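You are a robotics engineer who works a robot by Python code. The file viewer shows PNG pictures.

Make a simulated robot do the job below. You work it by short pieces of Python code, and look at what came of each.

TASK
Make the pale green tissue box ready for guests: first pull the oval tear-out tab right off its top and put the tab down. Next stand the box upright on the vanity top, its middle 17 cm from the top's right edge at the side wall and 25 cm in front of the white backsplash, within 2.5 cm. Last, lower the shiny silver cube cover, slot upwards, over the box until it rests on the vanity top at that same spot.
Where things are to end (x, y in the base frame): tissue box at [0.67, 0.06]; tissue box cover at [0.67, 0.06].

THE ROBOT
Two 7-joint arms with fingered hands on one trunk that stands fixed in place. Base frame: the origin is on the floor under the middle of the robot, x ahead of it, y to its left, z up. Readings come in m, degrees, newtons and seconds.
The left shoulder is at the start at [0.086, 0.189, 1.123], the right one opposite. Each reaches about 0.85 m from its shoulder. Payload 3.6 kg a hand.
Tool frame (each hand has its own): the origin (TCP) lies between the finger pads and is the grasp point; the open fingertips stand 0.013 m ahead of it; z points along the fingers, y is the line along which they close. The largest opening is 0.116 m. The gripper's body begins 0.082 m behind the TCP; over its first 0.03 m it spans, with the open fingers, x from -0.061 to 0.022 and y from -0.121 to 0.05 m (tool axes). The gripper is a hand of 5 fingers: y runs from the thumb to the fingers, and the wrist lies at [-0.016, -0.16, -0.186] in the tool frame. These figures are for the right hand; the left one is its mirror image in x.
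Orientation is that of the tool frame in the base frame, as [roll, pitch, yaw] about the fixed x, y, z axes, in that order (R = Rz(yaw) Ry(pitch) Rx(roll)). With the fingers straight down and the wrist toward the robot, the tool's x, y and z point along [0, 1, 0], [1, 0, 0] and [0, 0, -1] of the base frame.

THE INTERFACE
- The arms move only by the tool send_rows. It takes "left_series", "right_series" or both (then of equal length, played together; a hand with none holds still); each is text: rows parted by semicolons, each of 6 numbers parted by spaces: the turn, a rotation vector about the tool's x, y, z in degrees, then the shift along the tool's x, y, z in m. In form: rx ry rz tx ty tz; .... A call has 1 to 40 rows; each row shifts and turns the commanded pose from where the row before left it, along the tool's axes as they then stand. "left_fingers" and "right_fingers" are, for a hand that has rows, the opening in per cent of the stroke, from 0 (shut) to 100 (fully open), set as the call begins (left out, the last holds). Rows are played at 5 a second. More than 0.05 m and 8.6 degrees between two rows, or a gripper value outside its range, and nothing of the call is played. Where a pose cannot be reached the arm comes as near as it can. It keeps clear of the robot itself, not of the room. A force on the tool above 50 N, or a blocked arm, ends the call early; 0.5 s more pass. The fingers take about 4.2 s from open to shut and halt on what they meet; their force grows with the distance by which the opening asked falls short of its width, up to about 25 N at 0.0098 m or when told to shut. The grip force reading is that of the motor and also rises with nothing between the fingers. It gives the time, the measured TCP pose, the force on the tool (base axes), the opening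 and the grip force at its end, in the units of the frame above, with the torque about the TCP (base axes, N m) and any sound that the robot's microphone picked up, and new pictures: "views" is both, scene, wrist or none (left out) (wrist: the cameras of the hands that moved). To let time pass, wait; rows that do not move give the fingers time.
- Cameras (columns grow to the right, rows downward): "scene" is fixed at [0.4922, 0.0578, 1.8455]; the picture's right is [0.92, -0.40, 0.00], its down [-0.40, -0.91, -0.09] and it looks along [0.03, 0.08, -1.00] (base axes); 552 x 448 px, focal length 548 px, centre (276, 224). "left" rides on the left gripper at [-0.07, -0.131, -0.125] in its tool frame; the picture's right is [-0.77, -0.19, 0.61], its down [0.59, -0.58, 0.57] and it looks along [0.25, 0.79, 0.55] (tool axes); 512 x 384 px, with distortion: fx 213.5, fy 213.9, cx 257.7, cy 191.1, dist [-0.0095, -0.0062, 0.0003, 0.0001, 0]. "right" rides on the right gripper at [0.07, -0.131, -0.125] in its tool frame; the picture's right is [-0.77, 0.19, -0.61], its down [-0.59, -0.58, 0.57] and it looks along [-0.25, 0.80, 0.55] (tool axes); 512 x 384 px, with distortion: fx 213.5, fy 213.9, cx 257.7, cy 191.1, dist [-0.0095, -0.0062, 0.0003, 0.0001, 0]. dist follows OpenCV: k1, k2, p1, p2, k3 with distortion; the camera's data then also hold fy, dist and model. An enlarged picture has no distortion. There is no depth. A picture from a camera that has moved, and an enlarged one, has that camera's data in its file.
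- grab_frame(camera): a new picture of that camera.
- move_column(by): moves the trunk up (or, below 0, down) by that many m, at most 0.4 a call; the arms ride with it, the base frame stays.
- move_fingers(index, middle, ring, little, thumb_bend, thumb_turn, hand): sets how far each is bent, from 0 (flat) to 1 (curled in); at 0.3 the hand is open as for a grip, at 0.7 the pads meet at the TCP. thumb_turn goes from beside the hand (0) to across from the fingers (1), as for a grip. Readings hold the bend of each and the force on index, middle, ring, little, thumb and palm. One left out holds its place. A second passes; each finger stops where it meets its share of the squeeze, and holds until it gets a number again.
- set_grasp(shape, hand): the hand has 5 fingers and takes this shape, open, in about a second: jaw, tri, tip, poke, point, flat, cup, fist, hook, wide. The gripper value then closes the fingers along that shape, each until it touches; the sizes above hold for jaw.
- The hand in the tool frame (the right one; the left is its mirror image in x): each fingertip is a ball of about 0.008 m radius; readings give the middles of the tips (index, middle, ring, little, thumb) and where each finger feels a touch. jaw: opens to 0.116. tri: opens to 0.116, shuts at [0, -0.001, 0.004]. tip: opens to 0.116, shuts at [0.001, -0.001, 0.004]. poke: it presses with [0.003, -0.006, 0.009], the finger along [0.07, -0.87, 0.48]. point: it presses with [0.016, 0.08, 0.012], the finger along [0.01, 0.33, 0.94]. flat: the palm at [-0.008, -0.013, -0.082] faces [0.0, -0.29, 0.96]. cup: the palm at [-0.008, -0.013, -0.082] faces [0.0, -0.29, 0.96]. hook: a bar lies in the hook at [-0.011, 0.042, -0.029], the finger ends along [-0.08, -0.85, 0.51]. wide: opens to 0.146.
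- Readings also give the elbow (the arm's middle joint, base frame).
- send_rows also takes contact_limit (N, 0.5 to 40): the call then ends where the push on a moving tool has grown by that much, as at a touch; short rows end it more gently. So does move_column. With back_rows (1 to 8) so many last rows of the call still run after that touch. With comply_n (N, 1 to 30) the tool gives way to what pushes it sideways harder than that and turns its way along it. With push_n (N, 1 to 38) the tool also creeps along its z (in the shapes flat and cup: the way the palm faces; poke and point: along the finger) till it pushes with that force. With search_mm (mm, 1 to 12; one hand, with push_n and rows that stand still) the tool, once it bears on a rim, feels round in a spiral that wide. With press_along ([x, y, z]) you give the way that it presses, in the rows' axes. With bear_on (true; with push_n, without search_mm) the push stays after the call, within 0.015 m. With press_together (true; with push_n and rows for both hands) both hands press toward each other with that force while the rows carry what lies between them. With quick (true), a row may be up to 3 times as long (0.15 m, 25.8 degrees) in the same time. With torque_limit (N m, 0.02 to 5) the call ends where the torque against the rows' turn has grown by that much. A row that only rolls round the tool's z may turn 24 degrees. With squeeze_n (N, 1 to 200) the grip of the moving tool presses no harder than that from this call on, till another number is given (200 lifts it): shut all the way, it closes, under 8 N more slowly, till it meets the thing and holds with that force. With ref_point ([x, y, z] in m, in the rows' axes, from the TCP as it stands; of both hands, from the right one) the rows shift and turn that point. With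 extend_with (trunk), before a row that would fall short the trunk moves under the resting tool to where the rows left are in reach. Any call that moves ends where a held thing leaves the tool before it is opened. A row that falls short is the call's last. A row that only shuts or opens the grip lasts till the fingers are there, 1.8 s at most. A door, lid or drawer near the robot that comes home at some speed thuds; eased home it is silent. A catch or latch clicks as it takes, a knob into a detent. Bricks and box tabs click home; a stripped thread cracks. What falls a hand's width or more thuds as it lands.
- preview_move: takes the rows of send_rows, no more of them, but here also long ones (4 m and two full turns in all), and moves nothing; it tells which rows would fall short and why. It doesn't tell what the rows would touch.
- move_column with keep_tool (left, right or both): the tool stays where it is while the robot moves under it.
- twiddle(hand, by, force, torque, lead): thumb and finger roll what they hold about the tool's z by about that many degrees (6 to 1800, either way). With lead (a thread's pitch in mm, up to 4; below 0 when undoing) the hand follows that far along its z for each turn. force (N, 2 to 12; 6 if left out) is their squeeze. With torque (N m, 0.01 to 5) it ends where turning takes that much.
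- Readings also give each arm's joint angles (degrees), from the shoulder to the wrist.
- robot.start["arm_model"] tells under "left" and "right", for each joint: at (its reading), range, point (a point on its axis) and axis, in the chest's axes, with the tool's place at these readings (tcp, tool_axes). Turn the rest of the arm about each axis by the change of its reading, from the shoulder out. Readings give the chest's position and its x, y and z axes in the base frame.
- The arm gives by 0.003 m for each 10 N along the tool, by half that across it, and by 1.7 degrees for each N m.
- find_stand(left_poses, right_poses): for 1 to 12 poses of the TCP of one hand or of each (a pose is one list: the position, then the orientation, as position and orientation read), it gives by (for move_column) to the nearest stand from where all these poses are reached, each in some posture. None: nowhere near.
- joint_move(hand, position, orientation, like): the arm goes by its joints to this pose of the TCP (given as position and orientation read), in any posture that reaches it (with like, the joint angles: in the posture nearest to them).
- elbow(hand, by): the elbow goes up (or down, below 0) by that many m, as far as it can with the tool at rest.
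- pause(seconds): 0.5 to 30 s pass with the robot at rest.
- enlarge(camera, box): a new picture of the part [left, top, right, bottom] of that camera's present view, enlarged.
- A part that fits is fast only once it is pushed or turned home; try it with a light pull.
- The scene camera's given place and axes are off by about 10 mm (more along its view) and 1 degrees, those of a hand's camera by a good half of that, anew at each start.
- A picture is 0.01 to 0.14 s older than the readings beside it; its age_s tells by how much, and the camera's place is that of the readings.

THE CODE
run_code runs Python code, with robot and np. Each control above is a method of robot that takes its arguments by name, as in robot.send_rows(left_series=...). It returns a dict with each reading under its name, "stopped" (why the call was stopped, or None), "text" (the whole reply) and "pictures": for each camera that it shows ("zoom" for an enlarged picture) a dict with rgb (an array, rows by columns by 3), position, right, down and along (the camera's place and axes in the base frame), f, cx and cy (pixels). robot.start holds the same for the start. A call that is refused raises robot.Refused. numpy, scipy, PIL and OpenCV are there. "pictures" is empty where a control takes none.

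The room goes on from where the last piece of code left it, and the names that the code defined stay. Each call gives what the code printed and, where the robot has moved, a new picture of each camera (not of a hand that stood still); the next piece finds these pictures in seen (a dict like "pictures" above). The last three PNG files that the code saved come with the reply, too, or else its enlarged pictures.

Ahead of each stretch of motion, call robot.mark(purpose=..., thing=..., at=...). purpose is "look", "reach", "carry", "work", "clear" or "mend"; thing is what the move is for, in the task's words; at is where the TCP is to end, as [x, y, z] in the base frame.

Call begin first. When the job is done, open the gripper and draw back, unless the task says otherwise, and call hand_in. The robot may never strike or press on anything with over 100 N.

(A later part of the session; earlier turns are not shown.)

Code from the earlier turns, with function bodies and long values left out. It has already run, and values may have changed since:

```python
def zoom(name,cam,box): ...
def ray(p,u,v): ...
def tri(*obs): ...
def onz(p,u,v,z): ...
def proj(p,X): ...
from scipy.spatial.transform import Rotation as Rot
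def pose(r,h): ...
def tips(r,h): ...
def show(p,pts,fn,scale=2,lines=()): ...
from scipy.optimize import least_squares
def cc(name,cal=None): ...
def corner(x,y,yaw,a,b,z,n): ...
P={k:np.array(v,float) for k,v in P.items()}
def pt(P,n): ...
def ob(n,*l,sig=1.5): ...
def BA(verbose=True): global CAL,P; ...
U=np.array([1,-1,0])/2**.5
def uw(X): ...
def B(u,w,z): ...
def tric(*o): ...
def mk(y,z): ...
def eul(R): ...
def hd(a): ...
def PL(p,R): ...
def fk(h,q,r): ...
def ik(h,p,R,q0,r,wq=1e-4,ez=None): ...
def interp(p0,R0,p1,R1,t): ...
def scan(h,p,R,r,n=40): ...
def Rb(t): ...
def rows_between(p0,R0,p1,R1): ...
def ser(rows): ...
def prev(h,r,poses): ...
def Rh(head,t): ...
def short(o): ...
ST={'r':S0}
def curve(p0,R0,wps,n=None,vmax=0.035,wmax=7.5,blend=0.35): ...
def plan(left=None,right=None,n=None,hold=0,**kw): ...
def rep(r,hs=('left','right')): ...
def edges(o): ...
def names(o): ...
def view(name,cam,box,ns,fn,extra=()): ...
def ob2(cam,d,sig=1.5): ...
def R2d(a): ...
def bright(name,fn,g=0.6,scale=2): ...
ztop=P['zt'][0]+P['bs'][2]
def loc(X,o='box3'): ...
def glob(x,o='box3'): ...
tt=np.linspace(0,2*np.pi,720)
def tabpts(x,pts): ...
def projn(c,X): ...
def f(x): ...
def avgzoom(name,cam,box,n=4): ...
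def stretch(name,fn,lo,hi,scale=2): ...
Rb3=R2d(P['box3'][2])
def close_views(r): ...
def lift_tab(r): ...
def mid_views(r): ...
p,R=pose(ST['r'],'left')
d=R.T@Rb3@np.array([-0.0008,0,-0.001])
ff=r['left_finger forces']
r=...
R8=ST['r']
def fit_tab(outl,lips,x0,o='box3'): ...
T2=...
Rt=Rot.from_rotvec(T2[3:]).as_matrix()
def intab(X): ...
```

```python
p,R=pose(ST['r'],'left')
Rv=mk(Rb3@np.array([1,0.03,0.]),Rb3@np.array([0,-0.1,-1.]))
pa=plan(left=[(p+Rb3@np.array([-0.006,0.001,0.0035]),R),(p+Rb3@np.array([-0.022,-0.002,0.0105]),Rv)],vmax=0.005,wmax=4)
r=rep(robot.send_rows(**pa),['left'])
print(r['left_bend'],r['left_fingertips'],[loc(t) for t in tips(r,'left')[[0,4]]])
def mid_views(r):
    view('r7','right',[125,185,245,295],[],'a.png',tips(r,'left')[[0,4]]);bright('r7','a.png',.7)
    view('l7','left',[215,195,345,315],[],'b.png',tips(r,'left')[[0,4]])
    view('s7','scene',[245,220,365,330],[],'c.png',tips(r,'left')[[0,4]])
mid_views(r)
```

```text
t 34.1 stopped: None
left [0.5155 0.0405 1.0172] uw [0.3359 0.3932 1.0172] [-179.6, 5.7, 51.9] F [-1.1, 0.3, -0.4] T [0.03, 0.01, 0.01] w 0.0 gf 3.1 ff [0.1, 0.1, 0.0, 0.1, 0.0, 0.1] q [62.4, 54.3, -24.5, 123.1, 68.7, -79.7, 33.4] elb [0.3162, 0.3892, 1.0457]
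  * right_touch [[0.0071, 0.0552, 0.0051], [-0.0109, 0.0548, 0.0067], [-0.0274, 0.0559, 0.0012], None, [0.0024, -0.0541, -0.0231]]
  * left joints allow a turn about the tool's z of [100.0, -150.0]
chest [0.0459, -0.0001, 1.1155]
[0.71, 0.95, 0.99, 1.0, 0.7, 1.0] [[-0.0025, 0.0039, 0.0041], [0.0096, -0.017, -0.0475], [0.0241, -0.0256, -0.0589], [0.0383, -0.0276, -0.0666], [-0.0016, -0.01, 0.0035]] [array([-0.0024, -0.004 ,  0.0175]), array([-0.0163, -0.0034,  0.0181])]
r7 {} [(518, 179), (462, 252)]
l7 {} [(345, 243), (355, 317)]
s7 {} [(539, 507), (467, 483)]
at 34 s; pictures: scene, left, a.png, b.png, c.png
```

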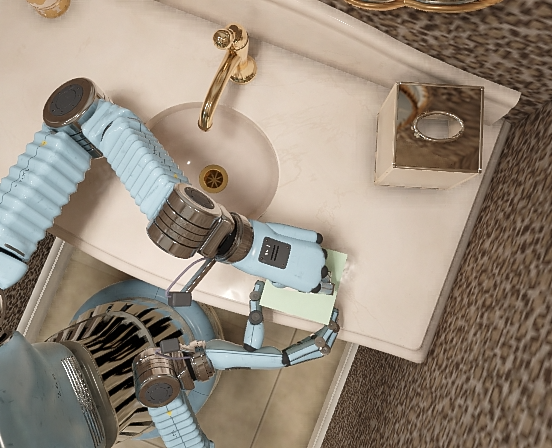

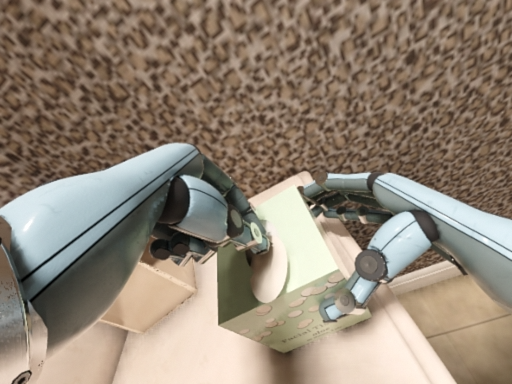

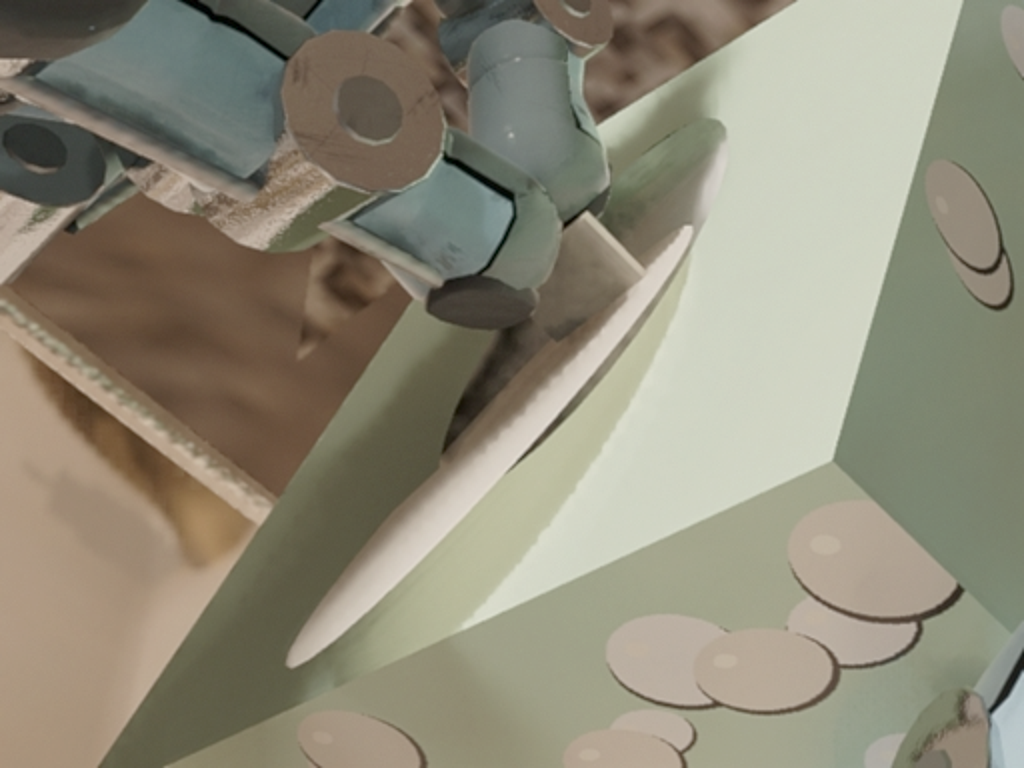

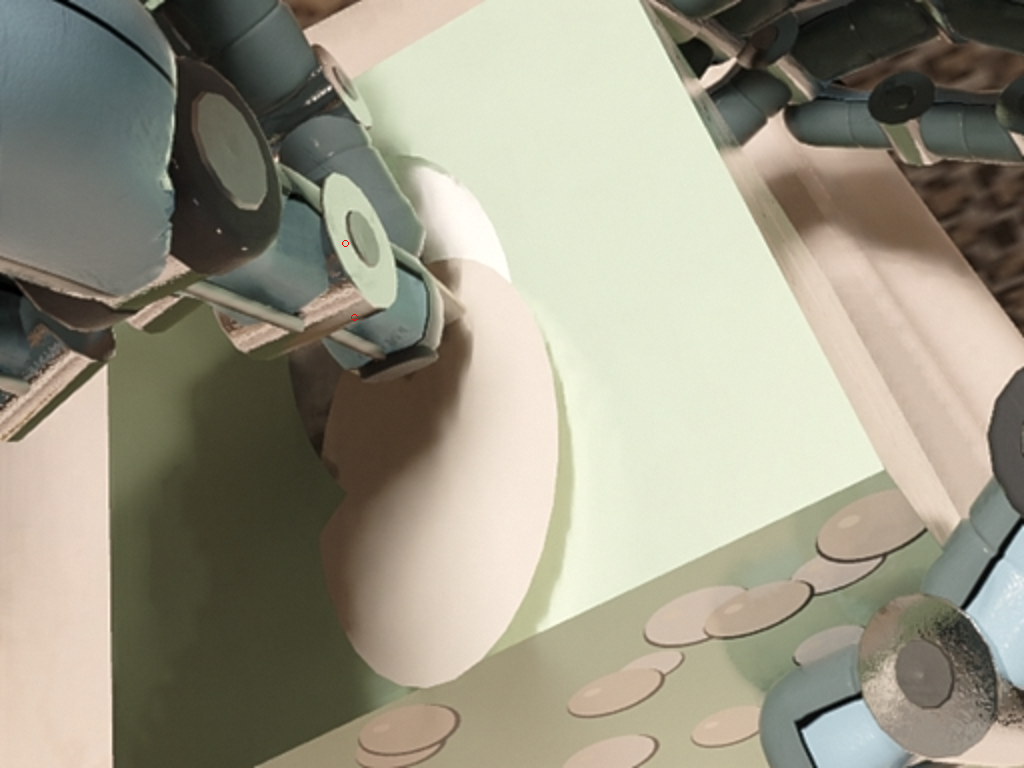

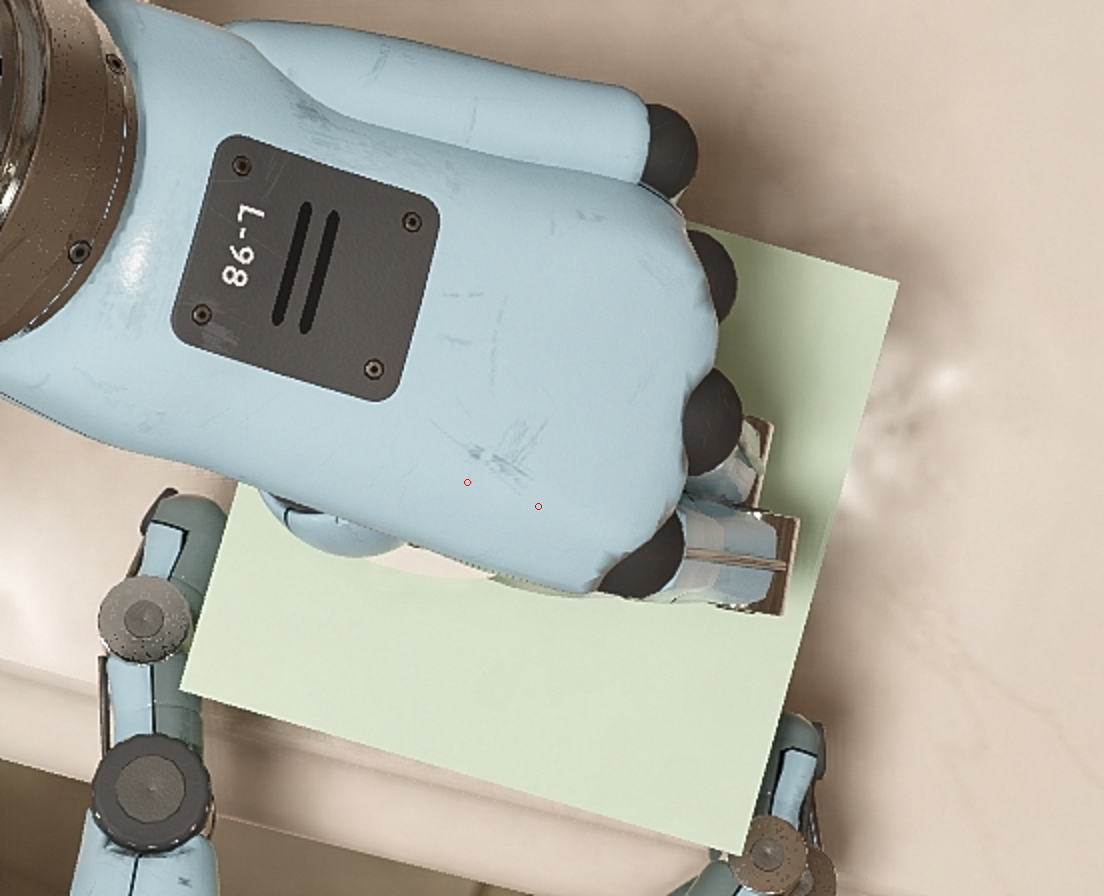

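```python
R9=ST['r']
T3=fit_tab({'l7':[(480,265),(520,305),(548,370),(558,440),(550,520),(525,600),(490,655),(430,688),(380,675),(340,630),(321,555),(324,445),(335,390)],
 'r7':[(690,228),(650,295),(590,365),(510,465),(400,585),(320,652),(289,662),(340,585),(420,487),(490,408)]},
 [('l7',[.02,-.0087,0],(464,316)),('r7',[.02,-.0087,.0108],(583,214)),('r7',[.02,-.0087,0],(643,273)),('r7',[.02,.0087,0],(556,341))],[-.028,0,.002,-.2,.2,0])
Rt=Rot.from_rotvec(T3[3:]).as_matrix();T2=T3
for p in ([.035,0,0],[-.035,0,0],[0,.0215,0],[0,-.0215,0],[.02,-.0087,.0108],[.02,.0087,.0108],[.02,-.0087,0],[.02,.0087,0]):print(p,T3[:3]+Rt@p)
print([intab(t) for t in tips(R9,'left')[[0,4]]])
print(Rt.T@Rb3.T@pose(R9,'left')[1])
avgzoom('r9','right',[150,205,220,285]);stretch('r9','a.png',10,230)
avgzoom('l9','left',[235,222,305,308]);stretch('l9','b.png',20,255)
```

```text
[-0.0296 -0.0042  0.0033] [-9.0567  9.6426 -0.375 ] [ -7.  -9.  -5.  -2.  -1.   1.   2.  -1.  -2.   1.  -2.  -4.  -3.  -1.   0.  -3.   1.   3.  -4.  -2.   1.   2.   2.  -4. -10.  -8.  -1.  -1.   4.
   3.   5.]
[0.035, 0, 0] [ 0.0049 -0.0049 -0.0025]
[-0.035, 0, 0] [-0.0641 -0.0035  0.0091]
[0, 0.0215, 0] [-0.0297  0.017  -0.0001]
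[0, -0.0215, 0] [-0.0294 -0.0254  0.0067]
[0.02, -0.0087, 0.0108] [-0.008  -0.0115  0.0118]
[0.02, 0.0087, 0.0108] [-0.0081  0.0057  0.0091]
[0.02, -0.0087, 0] [-0.0098 -0.0132  0.0013]
[0.02, 0.0087, 0] [-0.0099  0.004  -0.0014]
[array([ 0.0245, -0.0022,  0.0185]), array([ 0.0106, -0.0016,  0.0168])]
[[-0.0308  0.9861  0.1633]
 [ 0.9981  0.0215  0.0582]
 [ 0.0539  0.1648 -0.9849]]
at 34 s; pictures: a.png, b.png
```

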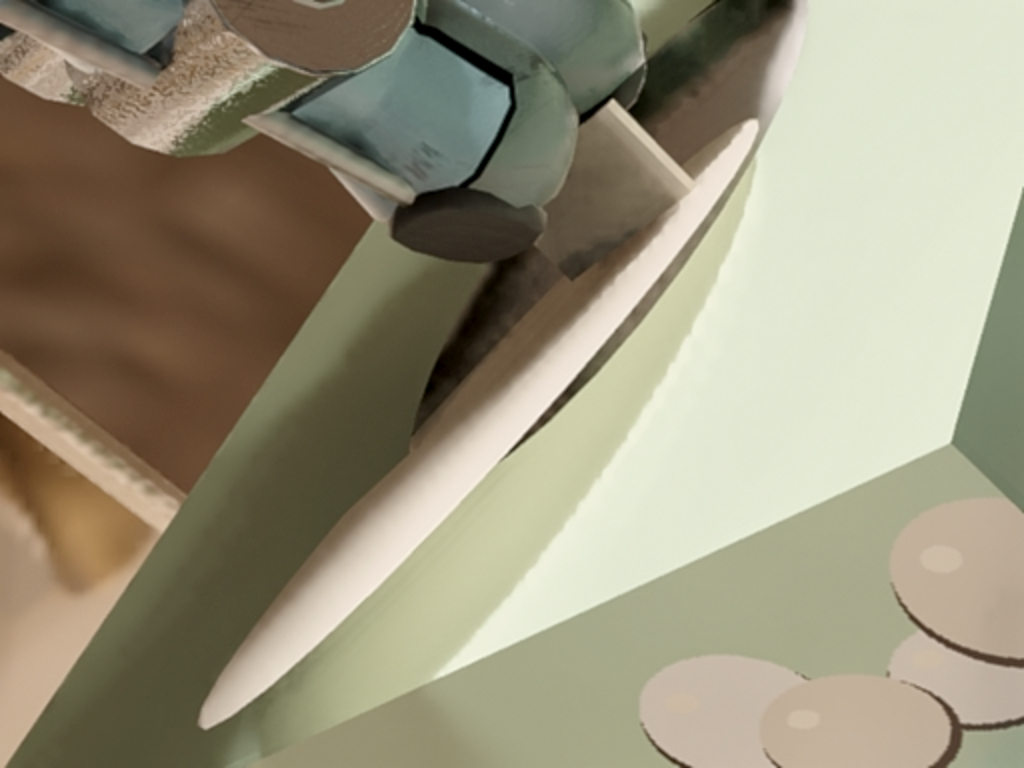

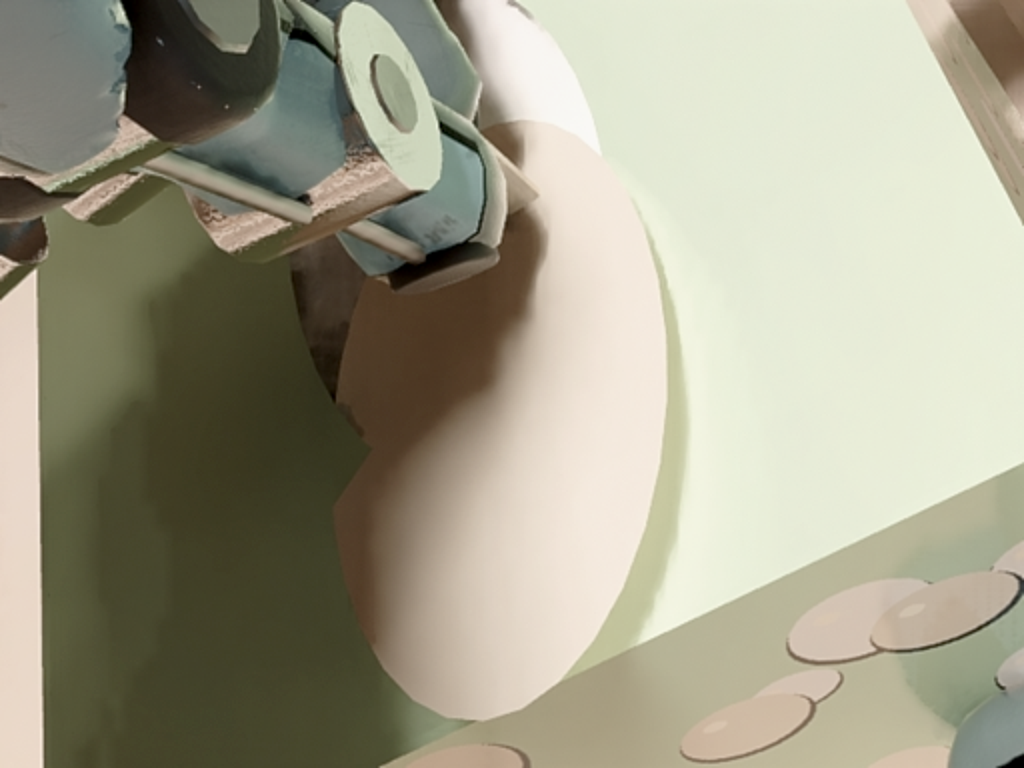

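```python
def tab_lines(x,o='box3'):
    G=lambda pts:(R2d(P[o][2])@(x[:3]+Rot.from_rotvec(x[3:6]).apply(pts)).T).T+np.r_[P[o][:2],ztop]
    E=G(np.c_[.035*np.cos(tt),.0215*np.sin(tt),0*tt])[::15];L=G(np.array([[.02,-.0087,0],[.02,-.0087,.0108],[.02,.0087,.0108],[.02,.0087,0]]))
    return list(zip(E,np.roll(E,1,0)))+list(zip(L,np.roll(L,1,0)))
H=np.array([glob([.0325*np.cos(t)-.001,.02*np.sin(t),0]) for t in tt[::15]])
zoom('r9','right',[150,205,220,285]);zoom('l9','left',[235,222,305,308])
show(cc('r9'),list(H)+list(tips(R9,'left')[[0,4]]),'a.png',lines=tab_lines(T3));show(cc('l9'),H,'b.png',lines=tab_lines(T3))
print(robot.grab_frame(camera='left')['text'])
```

```text
taken
at 34 s; pictures: a.png, b.png
```

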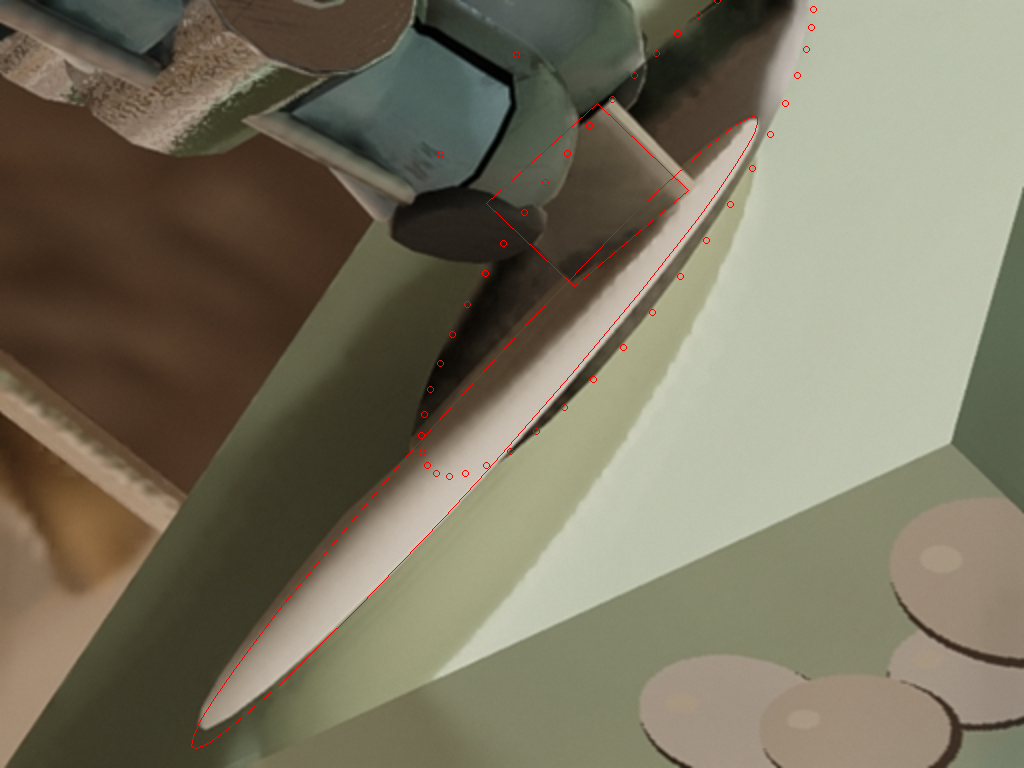

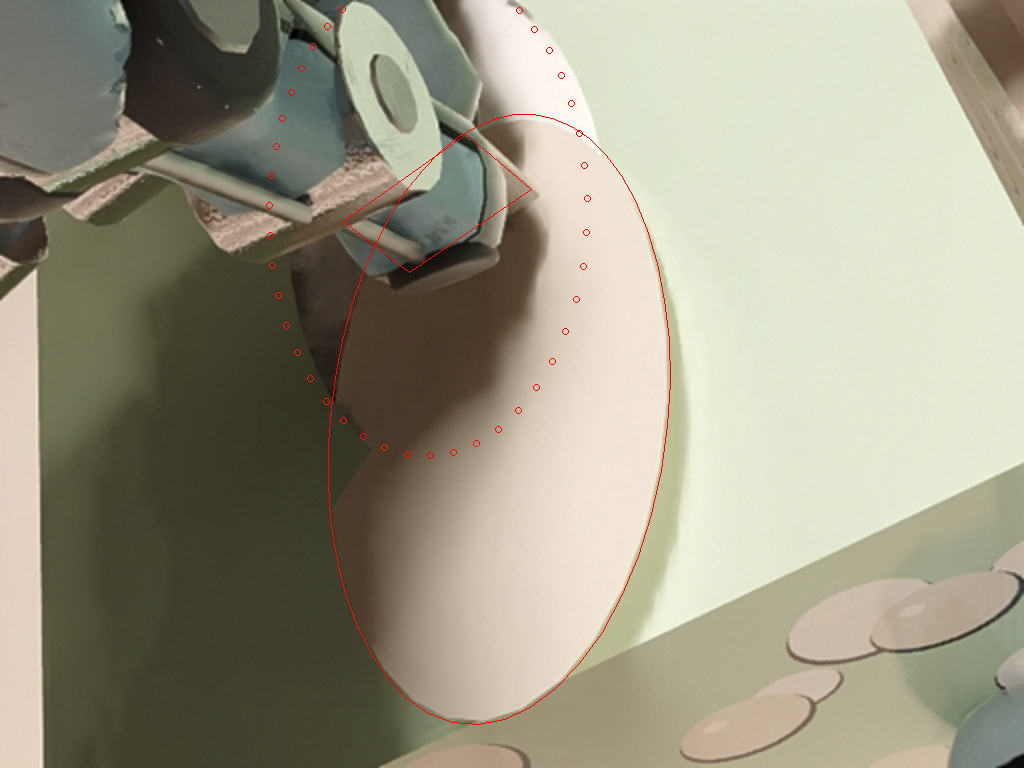

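```python
p,R=pose(ST['r'],'left')
Rv=mk(Rb3@np.array([1,0.03,0.02]),Rb3@np.array([0,0,-1.]))
pa=plan(left=[(p+Rb3@np.array([0.0005,0,-0.004]),R,0.25),(p+Rb3@np.array([-0.010,-0.0005,-0.0052]),Rv)],vmax=0.003,wmax=3)
r=rep(robot.send_rows(**pa,left_fingers=7),['left']);R10=r
print(r['left_bend'],r['left_fingertips'],[loc(t) for t in tips(r,'left')[[0,4]]])
def cv(r,T=None):
    zoom('r9','right',[145,205,225,300]);zoom('l9','left',[235,222,305,308])
    L=tab_lines(T) if T is not None else ()
    show(cc('r9'),list(tips(r,'left')[[0,4]]),'a.png',lines=L);show(cc('l9'),list(tips(r,'left')[[0,4]]),'b.png',lines=L)
cv(r)
```

```text
t 36.7 stopped: None
left [0.507  0.0452 1.0111] uw [0.3265 0.3905 1.0111] [178.7, 0.3, 52.3] F [-0.1, 0.1, 0.0] T [0.03, -0.01, 0.04] w 0.0099 gf 0.2 ff [0.1, 0.1, 0.0, 0.0, 0.1, 0.1] q [61.3, 55.9, -25.4, 128.8, 63.4, -80.3, 35.0] elb [0.3082, 0.394, 1.0471]
  * right_touch [[0.009, 0.0553, 0.0044], [-0.0099, 0.0552, 0.0065], [-0.0272, 0.0566, 0.0012], None, [0.0021, -0.0522, -0.0231]]
  * left joints allow a turn about the tool's z of [110.0, -160.0]
chest [0.0459, -0.0001, 1.1155]
[0.66, 0.93, 0.95, 0.96, 0.63, 1.0] [[-0.0018, 0.0126, 0.0052], [0.0098, -0.0205, -0.0436], [0.0254, -0.0268, -0.0507], [0.0368, -0.0282, -0.0599], [-0.0014, -0.0129, 0.0039]] [array([-0.0031, -0.0044,  0.0104]), array([-0.0286, -0.0049,  0.0111])]
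at 37 s; pictures: scene, right, left, a.png, b.png
```

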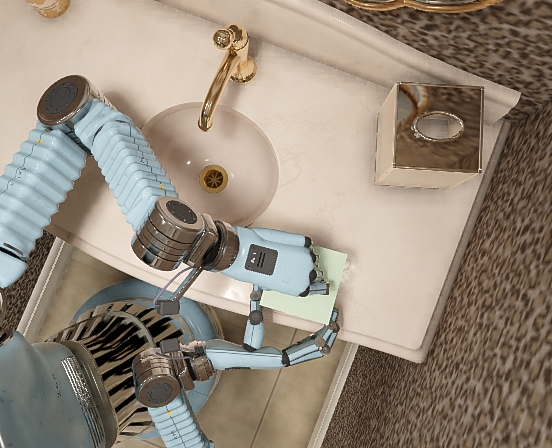

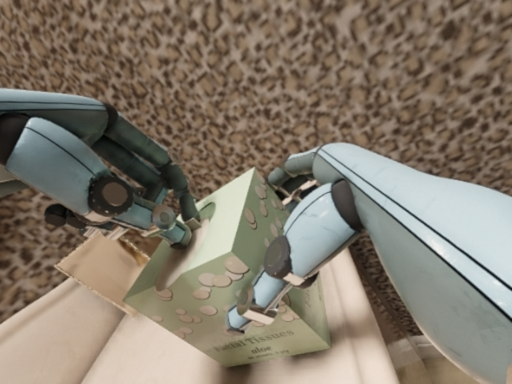

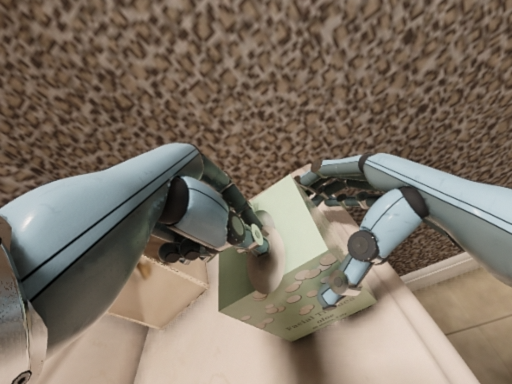

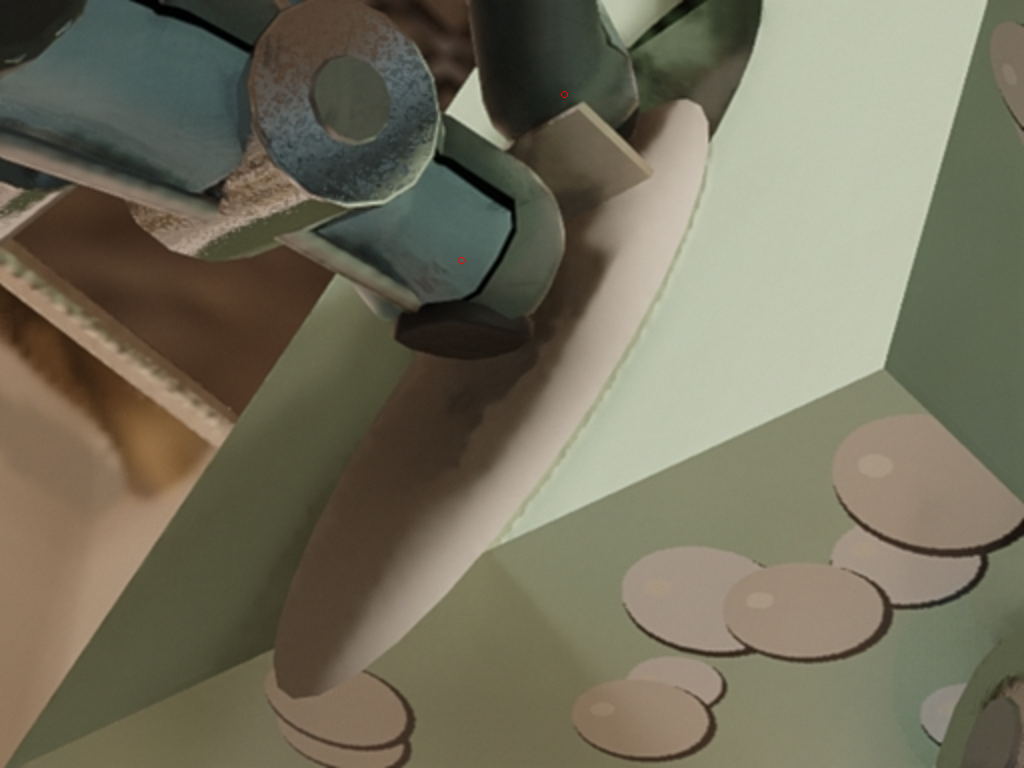

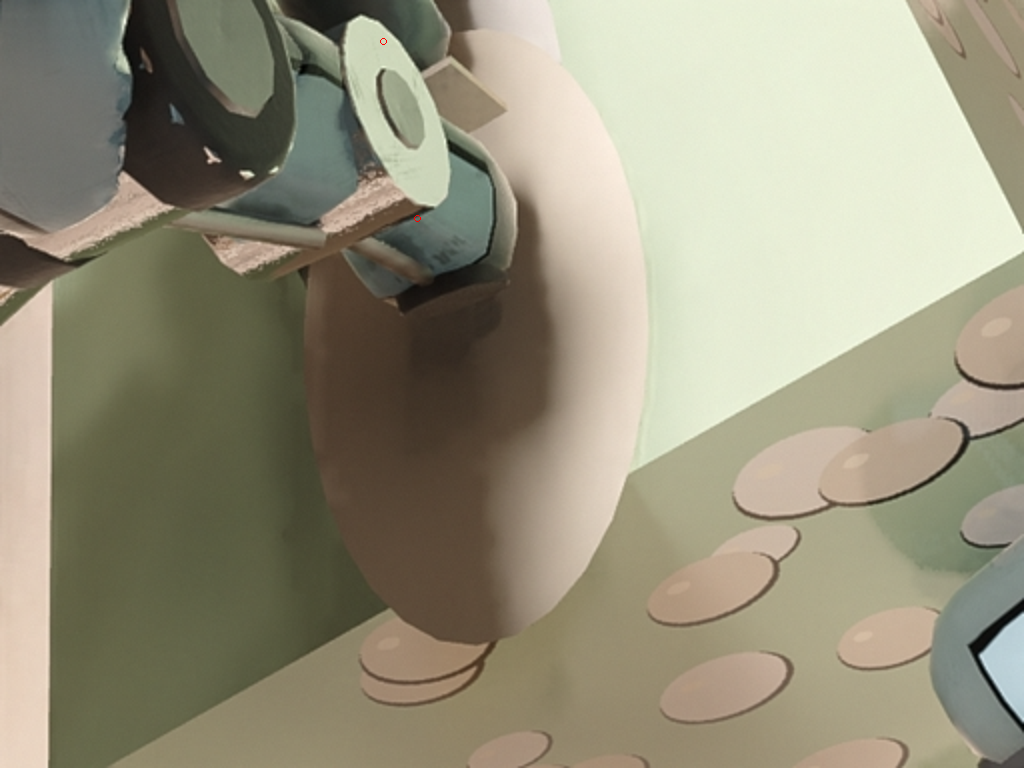

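```python
X,e=tric(('l9',450/2,59/2),('r9',581/2,104/2));print('lipF top',loc(X),e)
X,e=tric(('l9',507/2,108/2),('r9',651/2,175/2));print('lipF foot',loc(X),e)
r=rep(robot.send_rows(left_series=ser([[0]*6]*2+[[0,0,0,0,0,0.0003]]*2+[[0]*6]*3),left_fingers=0,squeeze_n=6),['left'])
print(r['left_bend'],r['left_fingertips'],[loc(t) for t in tips(r,'left')[[0,4]]])
cv(r)
```

```text
lipF top [-0.0121 -0.0128  0.0116] [0.0004 0.0004]
lipF foot [-0.0124 -0.0129  0.0013] [0.0004 0.0004]
t 39.0 stopped: None
left [0.5068 0.0442 1.0107] uw [0.3271 0.3896 1.0107] [178.7, 0.3, 52.3] F [-0.1, 0.7, -0.7] T [-0.03, 0.02, 0.06] w 0.0003 gf 5.9 ff [4.7, 0.0, 0.0, 0.0, 4.5, 0.0] q [61.2, 55.9, -25.5, 128.7, 63.4, -80.3, 35.0] elb [0.3082, 0.394, 1.0471]
  * left_mean force [0.18, 0.05, 0.05]
  * left_touch [[-0.0024, -0.0023, 0.0044], None, None, None, [-0.0022, -0.0037, 0.0045]]
  * right_mean force [-0.7, 0.92, 2.24]
  * right_touch [[0.0085, 0.0553, 0.0055], [-0.0105, 0.0545, 0.0056], [-0.0282, 0.0552, 0.0008], None, [0.0021, -0.0526, -0.0226]]
  * left joints allow a turn about the tool's z of [110.0, -160.0]
chest [0.0459, -0.0001, 1.1155]
[0.71, 0.95, 1.0, 1.0, 0.69, 1.0] [[-0.0022, 0.0029, 0.0033], [0.0092, -0.017, -0.047], [0.0253, -0.0278, -0.0621], [0.0384, -0.0287, -0.0709], [-0.0026, -0.0091, 0.0027]] [array([-0.0123, -0.006 ,  0.0117]), array([-0.0243, -0.0068,  0.012 ])]
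at 39 s; pictures: scene, left, a.png, b.png
```

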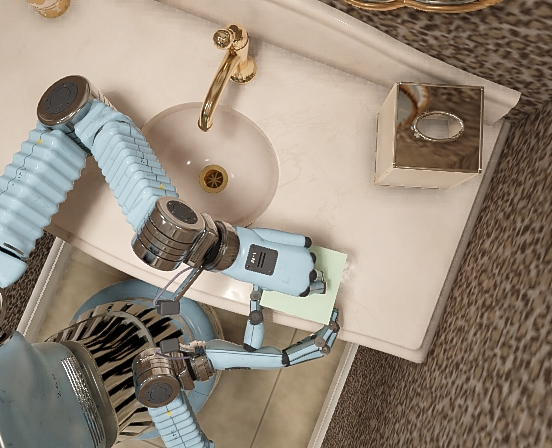

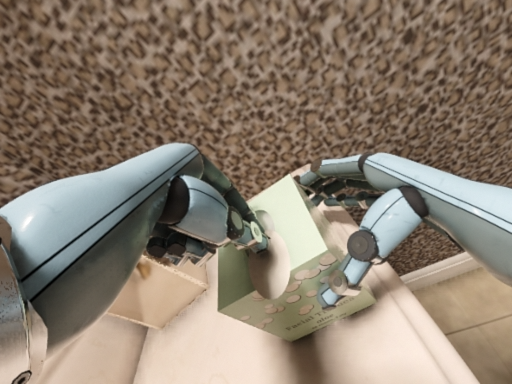

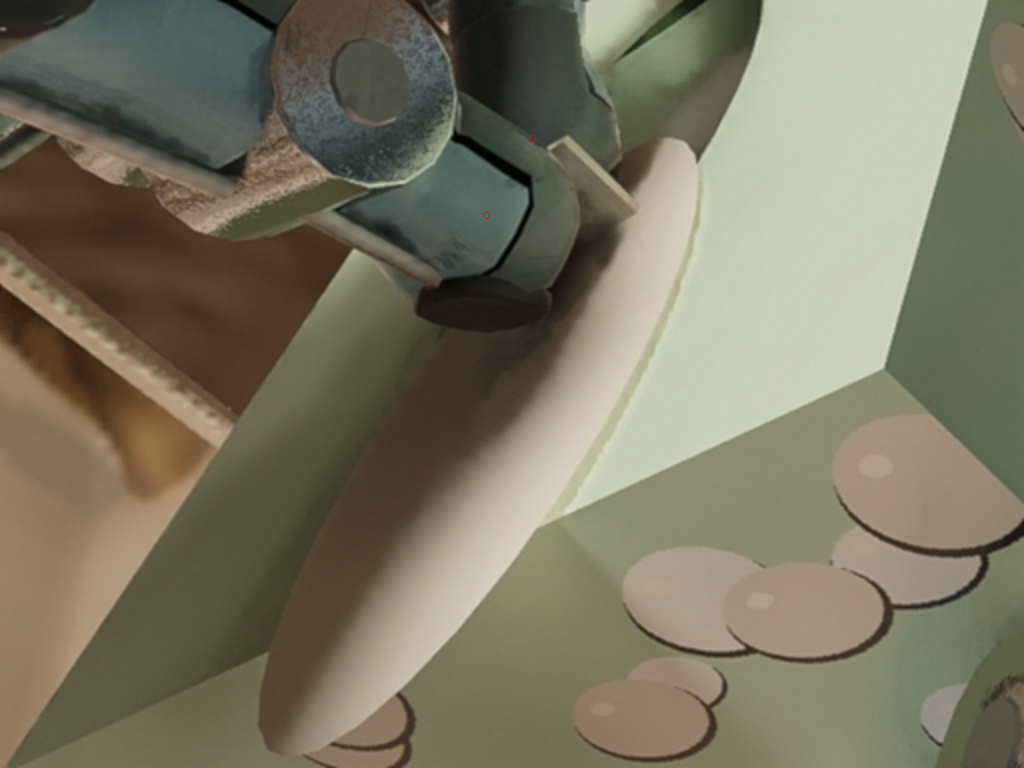

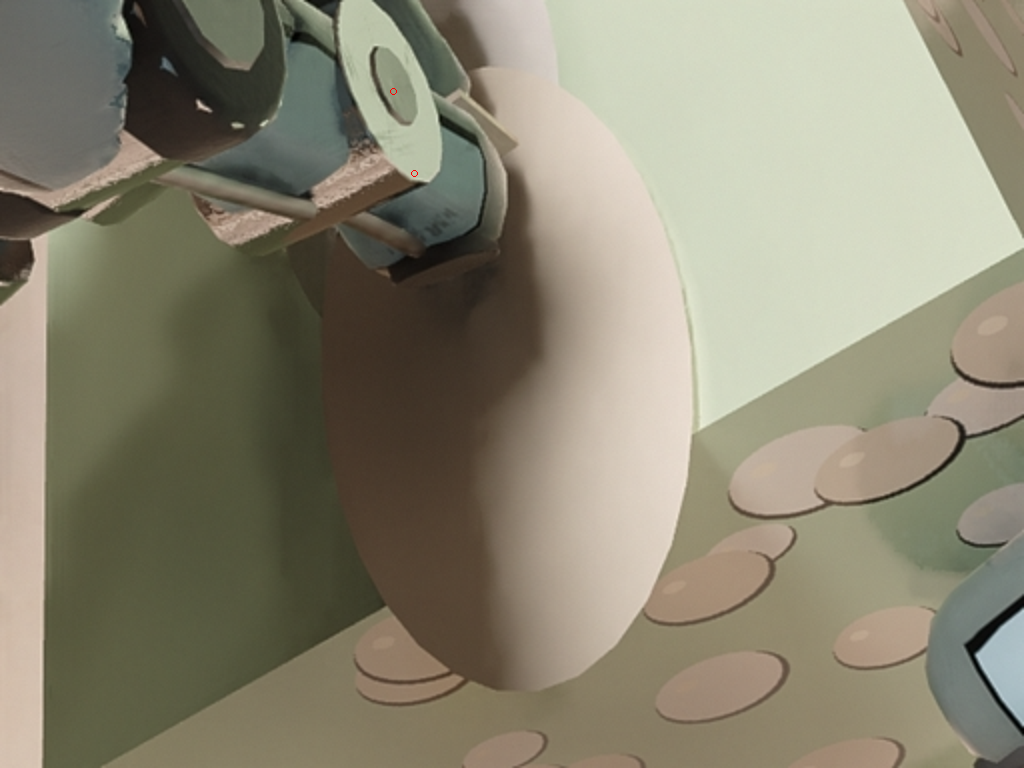

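```python
s0=cc('s0')
def onu(c,u,v,uu):
    o,d=ray(c,u,v);return o+d*(uu-o@U)/(d@U)
SP=np.array([onu(s0,*q,0.099) for q in [(205,125),(208,107),(216,87),(227,65),(238,53),(222,39),(243,68)]]);print(np.array([uw(x) for x in SP]))
print('sink',[uw(onz(s0,*q,0.871)) for q in [(279,175),(272,145),(255,120),(268,205)]])
def segd(a,b,X):
    t=np.clip((X-a)@(b-a)/((b-a)@(b-a)),0,1);return np.linalg.norm(a+t[:,None]*(b-a)-X,axis=1).min()
r=ST['r'];p,R=pose(r,'left')
for head,u_,w_ in ((0,.295,.635),(12,.30,.645),(-10,.29,.60),(0,.28,.61)):
    Rd=R2d(np.radians(head+37.7))@R;pd=B(u_,w_,0.888)
    q,e=ik('left',pd,Rd,np.array(r['left_joint angles']),r);pts,_=fk('left',q,r)
    print(head,q.round(0),'elb',uw(pts[3]),'wr',uw(pts[5]),'tap',segd(pts[4],pts[5],SP),'cam',loc(pd+Rd@[-.07,-.131,-.125]))
```

```text
[[0.099  0.5707 0.9628]
 [0.099  0.5939 0.9911]
 [0.099  0.6285 0.9927]
 [0.099  0.6723 0.9806]
 [0.099  0.7118 0.9401]
 [0.099  0.6767 1.0711]
 [0.099  0.7186 0.8543]]
sink [array([0.2364, 0.5528, 0.871 ]), array([0.2045, 0.5992, 0.871 ]), array([0.1588, 0.6308, 0.871 ]), array([0.2379, 0.495 , 0.871 ])]
0 [ 47.  58. -28. 103.  38. -68.  43.] elb [-0.1104  0.4818  1.0023] wr [0.1667 0.5309 1.0705] tap 0.09042842171914577 cam [-0.0833  0.1045  0.0146]
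12 [ 51.  54. -31. 101.  29. -77.  55.] elb [-0.0828  0.483   1.0004] wr [0.1961 0.5165 1.0705] tap 0.09381863117396458 cam [-0.0473  0.1049  0.0146]
-10 [ 43.  60. -25. 108.  45. -64.  35.] elb [-0.1327  0.4783  1.0022] wr [0.1456 0.5198 1.0705] tap 0.10025438999818014 cam [-0.1148  0.0824  0.0146]
0 [ 43.  59. -26. 110.  37. -71.  46.] elb [-0.1273  0.4777  0.9984] wr [0.1517 0.5059 1.0705] tap 0.10737293465509458 cam [-0.1006  0.081   0.0146]
at 39 s; pictures: none, as the robot has not moved
```

```python
r=ST['r'];p,R=pose(r,'left')
Rd=R2d(np.radians(37.7))@R;pd=B(.29,.62,0.8875)
robot.mark(purpose='carry',thing='oval tear-out tab',at=[float(v) for v in pd])
Rm=R2d(np.radians(22))@R
pa=plan(left=[(p+B(0,0.01,0.022),R,0.3),(B(.305,.55,1.02),Rm,0.4),(pd+[0,0,0.035],Rd,0.3),(pd,Rd)],vmax=0.03)
o=robot.preview_move(**pa);print(short(o),len(pa['left_series'].split(';')))
if 'every row is in reach' in o:
    r=rep(robot.send_rows(**pa))
view('l7','left',[215,195,345,315],[],'b.png',tips(r,'left')[[0,4]])
```

```text
every row is in reach 13
t 42.0 stopped: None
left [0.6444 0.2344 0.8874] uw [0.2899 0.6214 0.8874] [178.7, 0.1, 90.0] F [0.0, -0.1, -0.9] T [0.01, 0.01, 0.0] w 0.0003 gf 6.2 ff [4.6, 0.1, 0.0, 0.1, 4.6, 0.0] q [45.3, 57.9, -26.8, 106.4, 36.5, -69.5, 44.4] elb [0.2604, 0.4217, 0.9995]
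right [0.4933 0.0092 0.9564] uw [0.3423 0.3553 0.9564] [177.4, -75.0, 47.6] F [-1.1, -0.4, 1.0] T [-0.05, -0.09, 0.04] w 0.1116 gf 16.1 ff [7.2, 1.9, 3.1, 0.1, 12.5, 0.1] q [27.8, 16.4, -53.5, 135.0, -47.6, -91.3, 130.2] elb [0.1928, -0.247, 0.8289]
  * left_touch [[-0.0026, -0.0021, 0.004], None, None, None, [-0.0019, -0.0025, 0.0034]]
  * right_touch [[0.009, 0.0553, 0.0052], [-0.0098, 0.0554, 0.0064], [-0.0284, 0.0559, 0.0005], None, [0.0021, -0.0523, -0.0234]]
  * left joints allow a turn about the tool's z of [80.0, -100.0]
chest [0.046, -0.0001, 1.1155]
l7 {} [(354, 249), (368, 308)]
at 42 s; pictures: scene, right, left, b.png
```

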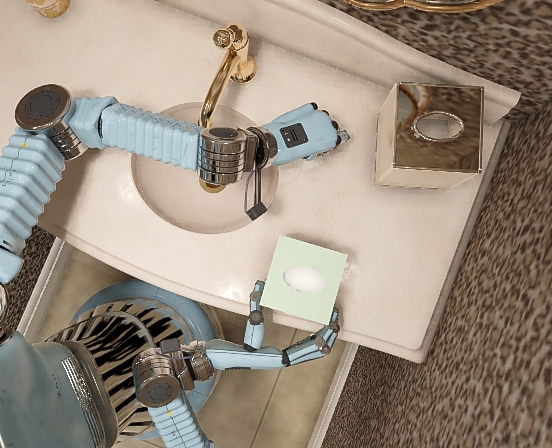

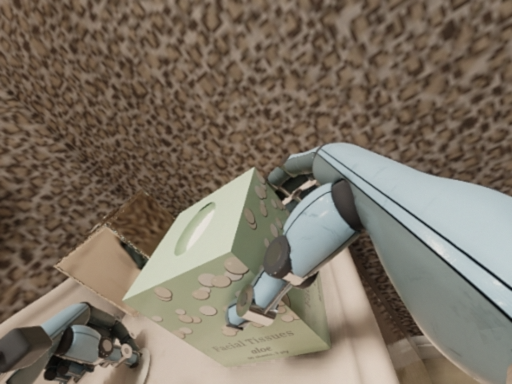

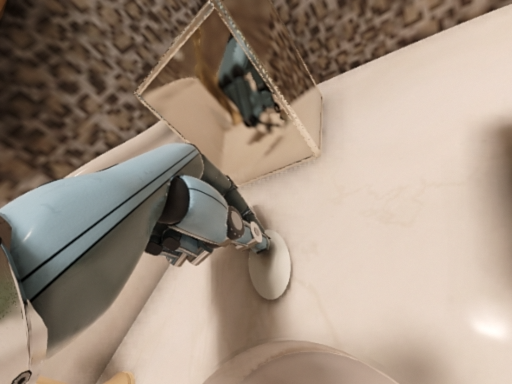

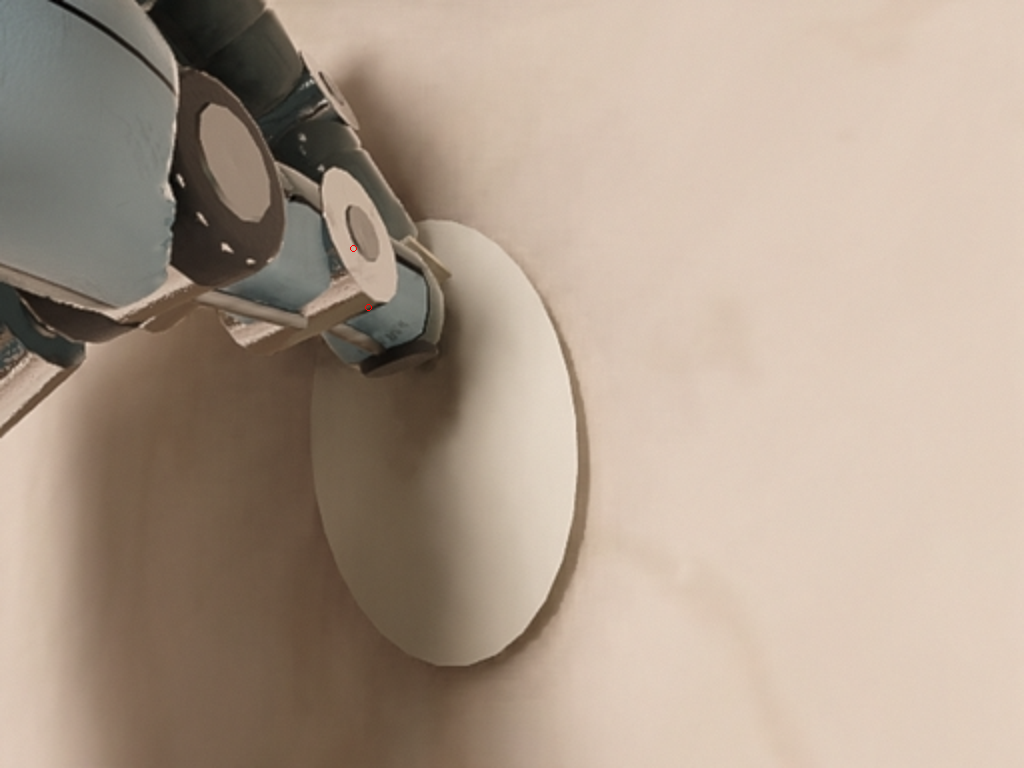

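```python
R11=ST['r']
view('l11_cov','left',[115,0,345,200],names('cov'),'a.png')
view('s11_box','scene',[240,220,370,340],names('box3'),'b.png')
view('r11_box','right',[115,140,345,375],names('box3'),'c.png')
```

```text
l11_cov {'cov.t.BL': (154, 365), 'cov.t.BR': (344, 201), 'cov.t.FR': (603, -90), 'cov.t.FL': (455, 1), 'cov.b.BL': (537, 717), 'cov.b.BR': (607, 519), 'cov.b.FR': (856, 383), 'cov.b.FL': (847, 597)} []
s11_box {'box3.t.BL': (370, 114), 'box3.t.BR': (885, 263), 'box3.t.FR': (738, 786), 'box3.t.FL': (219, 633), 'box3.b.BL': (371, 148), 'box3.b.BR': (820, 279), 'box3.b.FR': (692, 734), 'box3.b.FL': (239, 601)} []
r11_box {'box3.t.BL': (168, 517), 'box3.t.BR': (358, 233), 'box3.t.FR': (595, 86), 'box3.t.FL': (519, 358), 'box3.b.BL': (501, 729), 'box3.b.BR': (560, 424), 'box3.b.FR': (788, 335), 'box3.b.FL': (840, 669)} []
at 42 s; pictures: a.png, b.png, c.png
```

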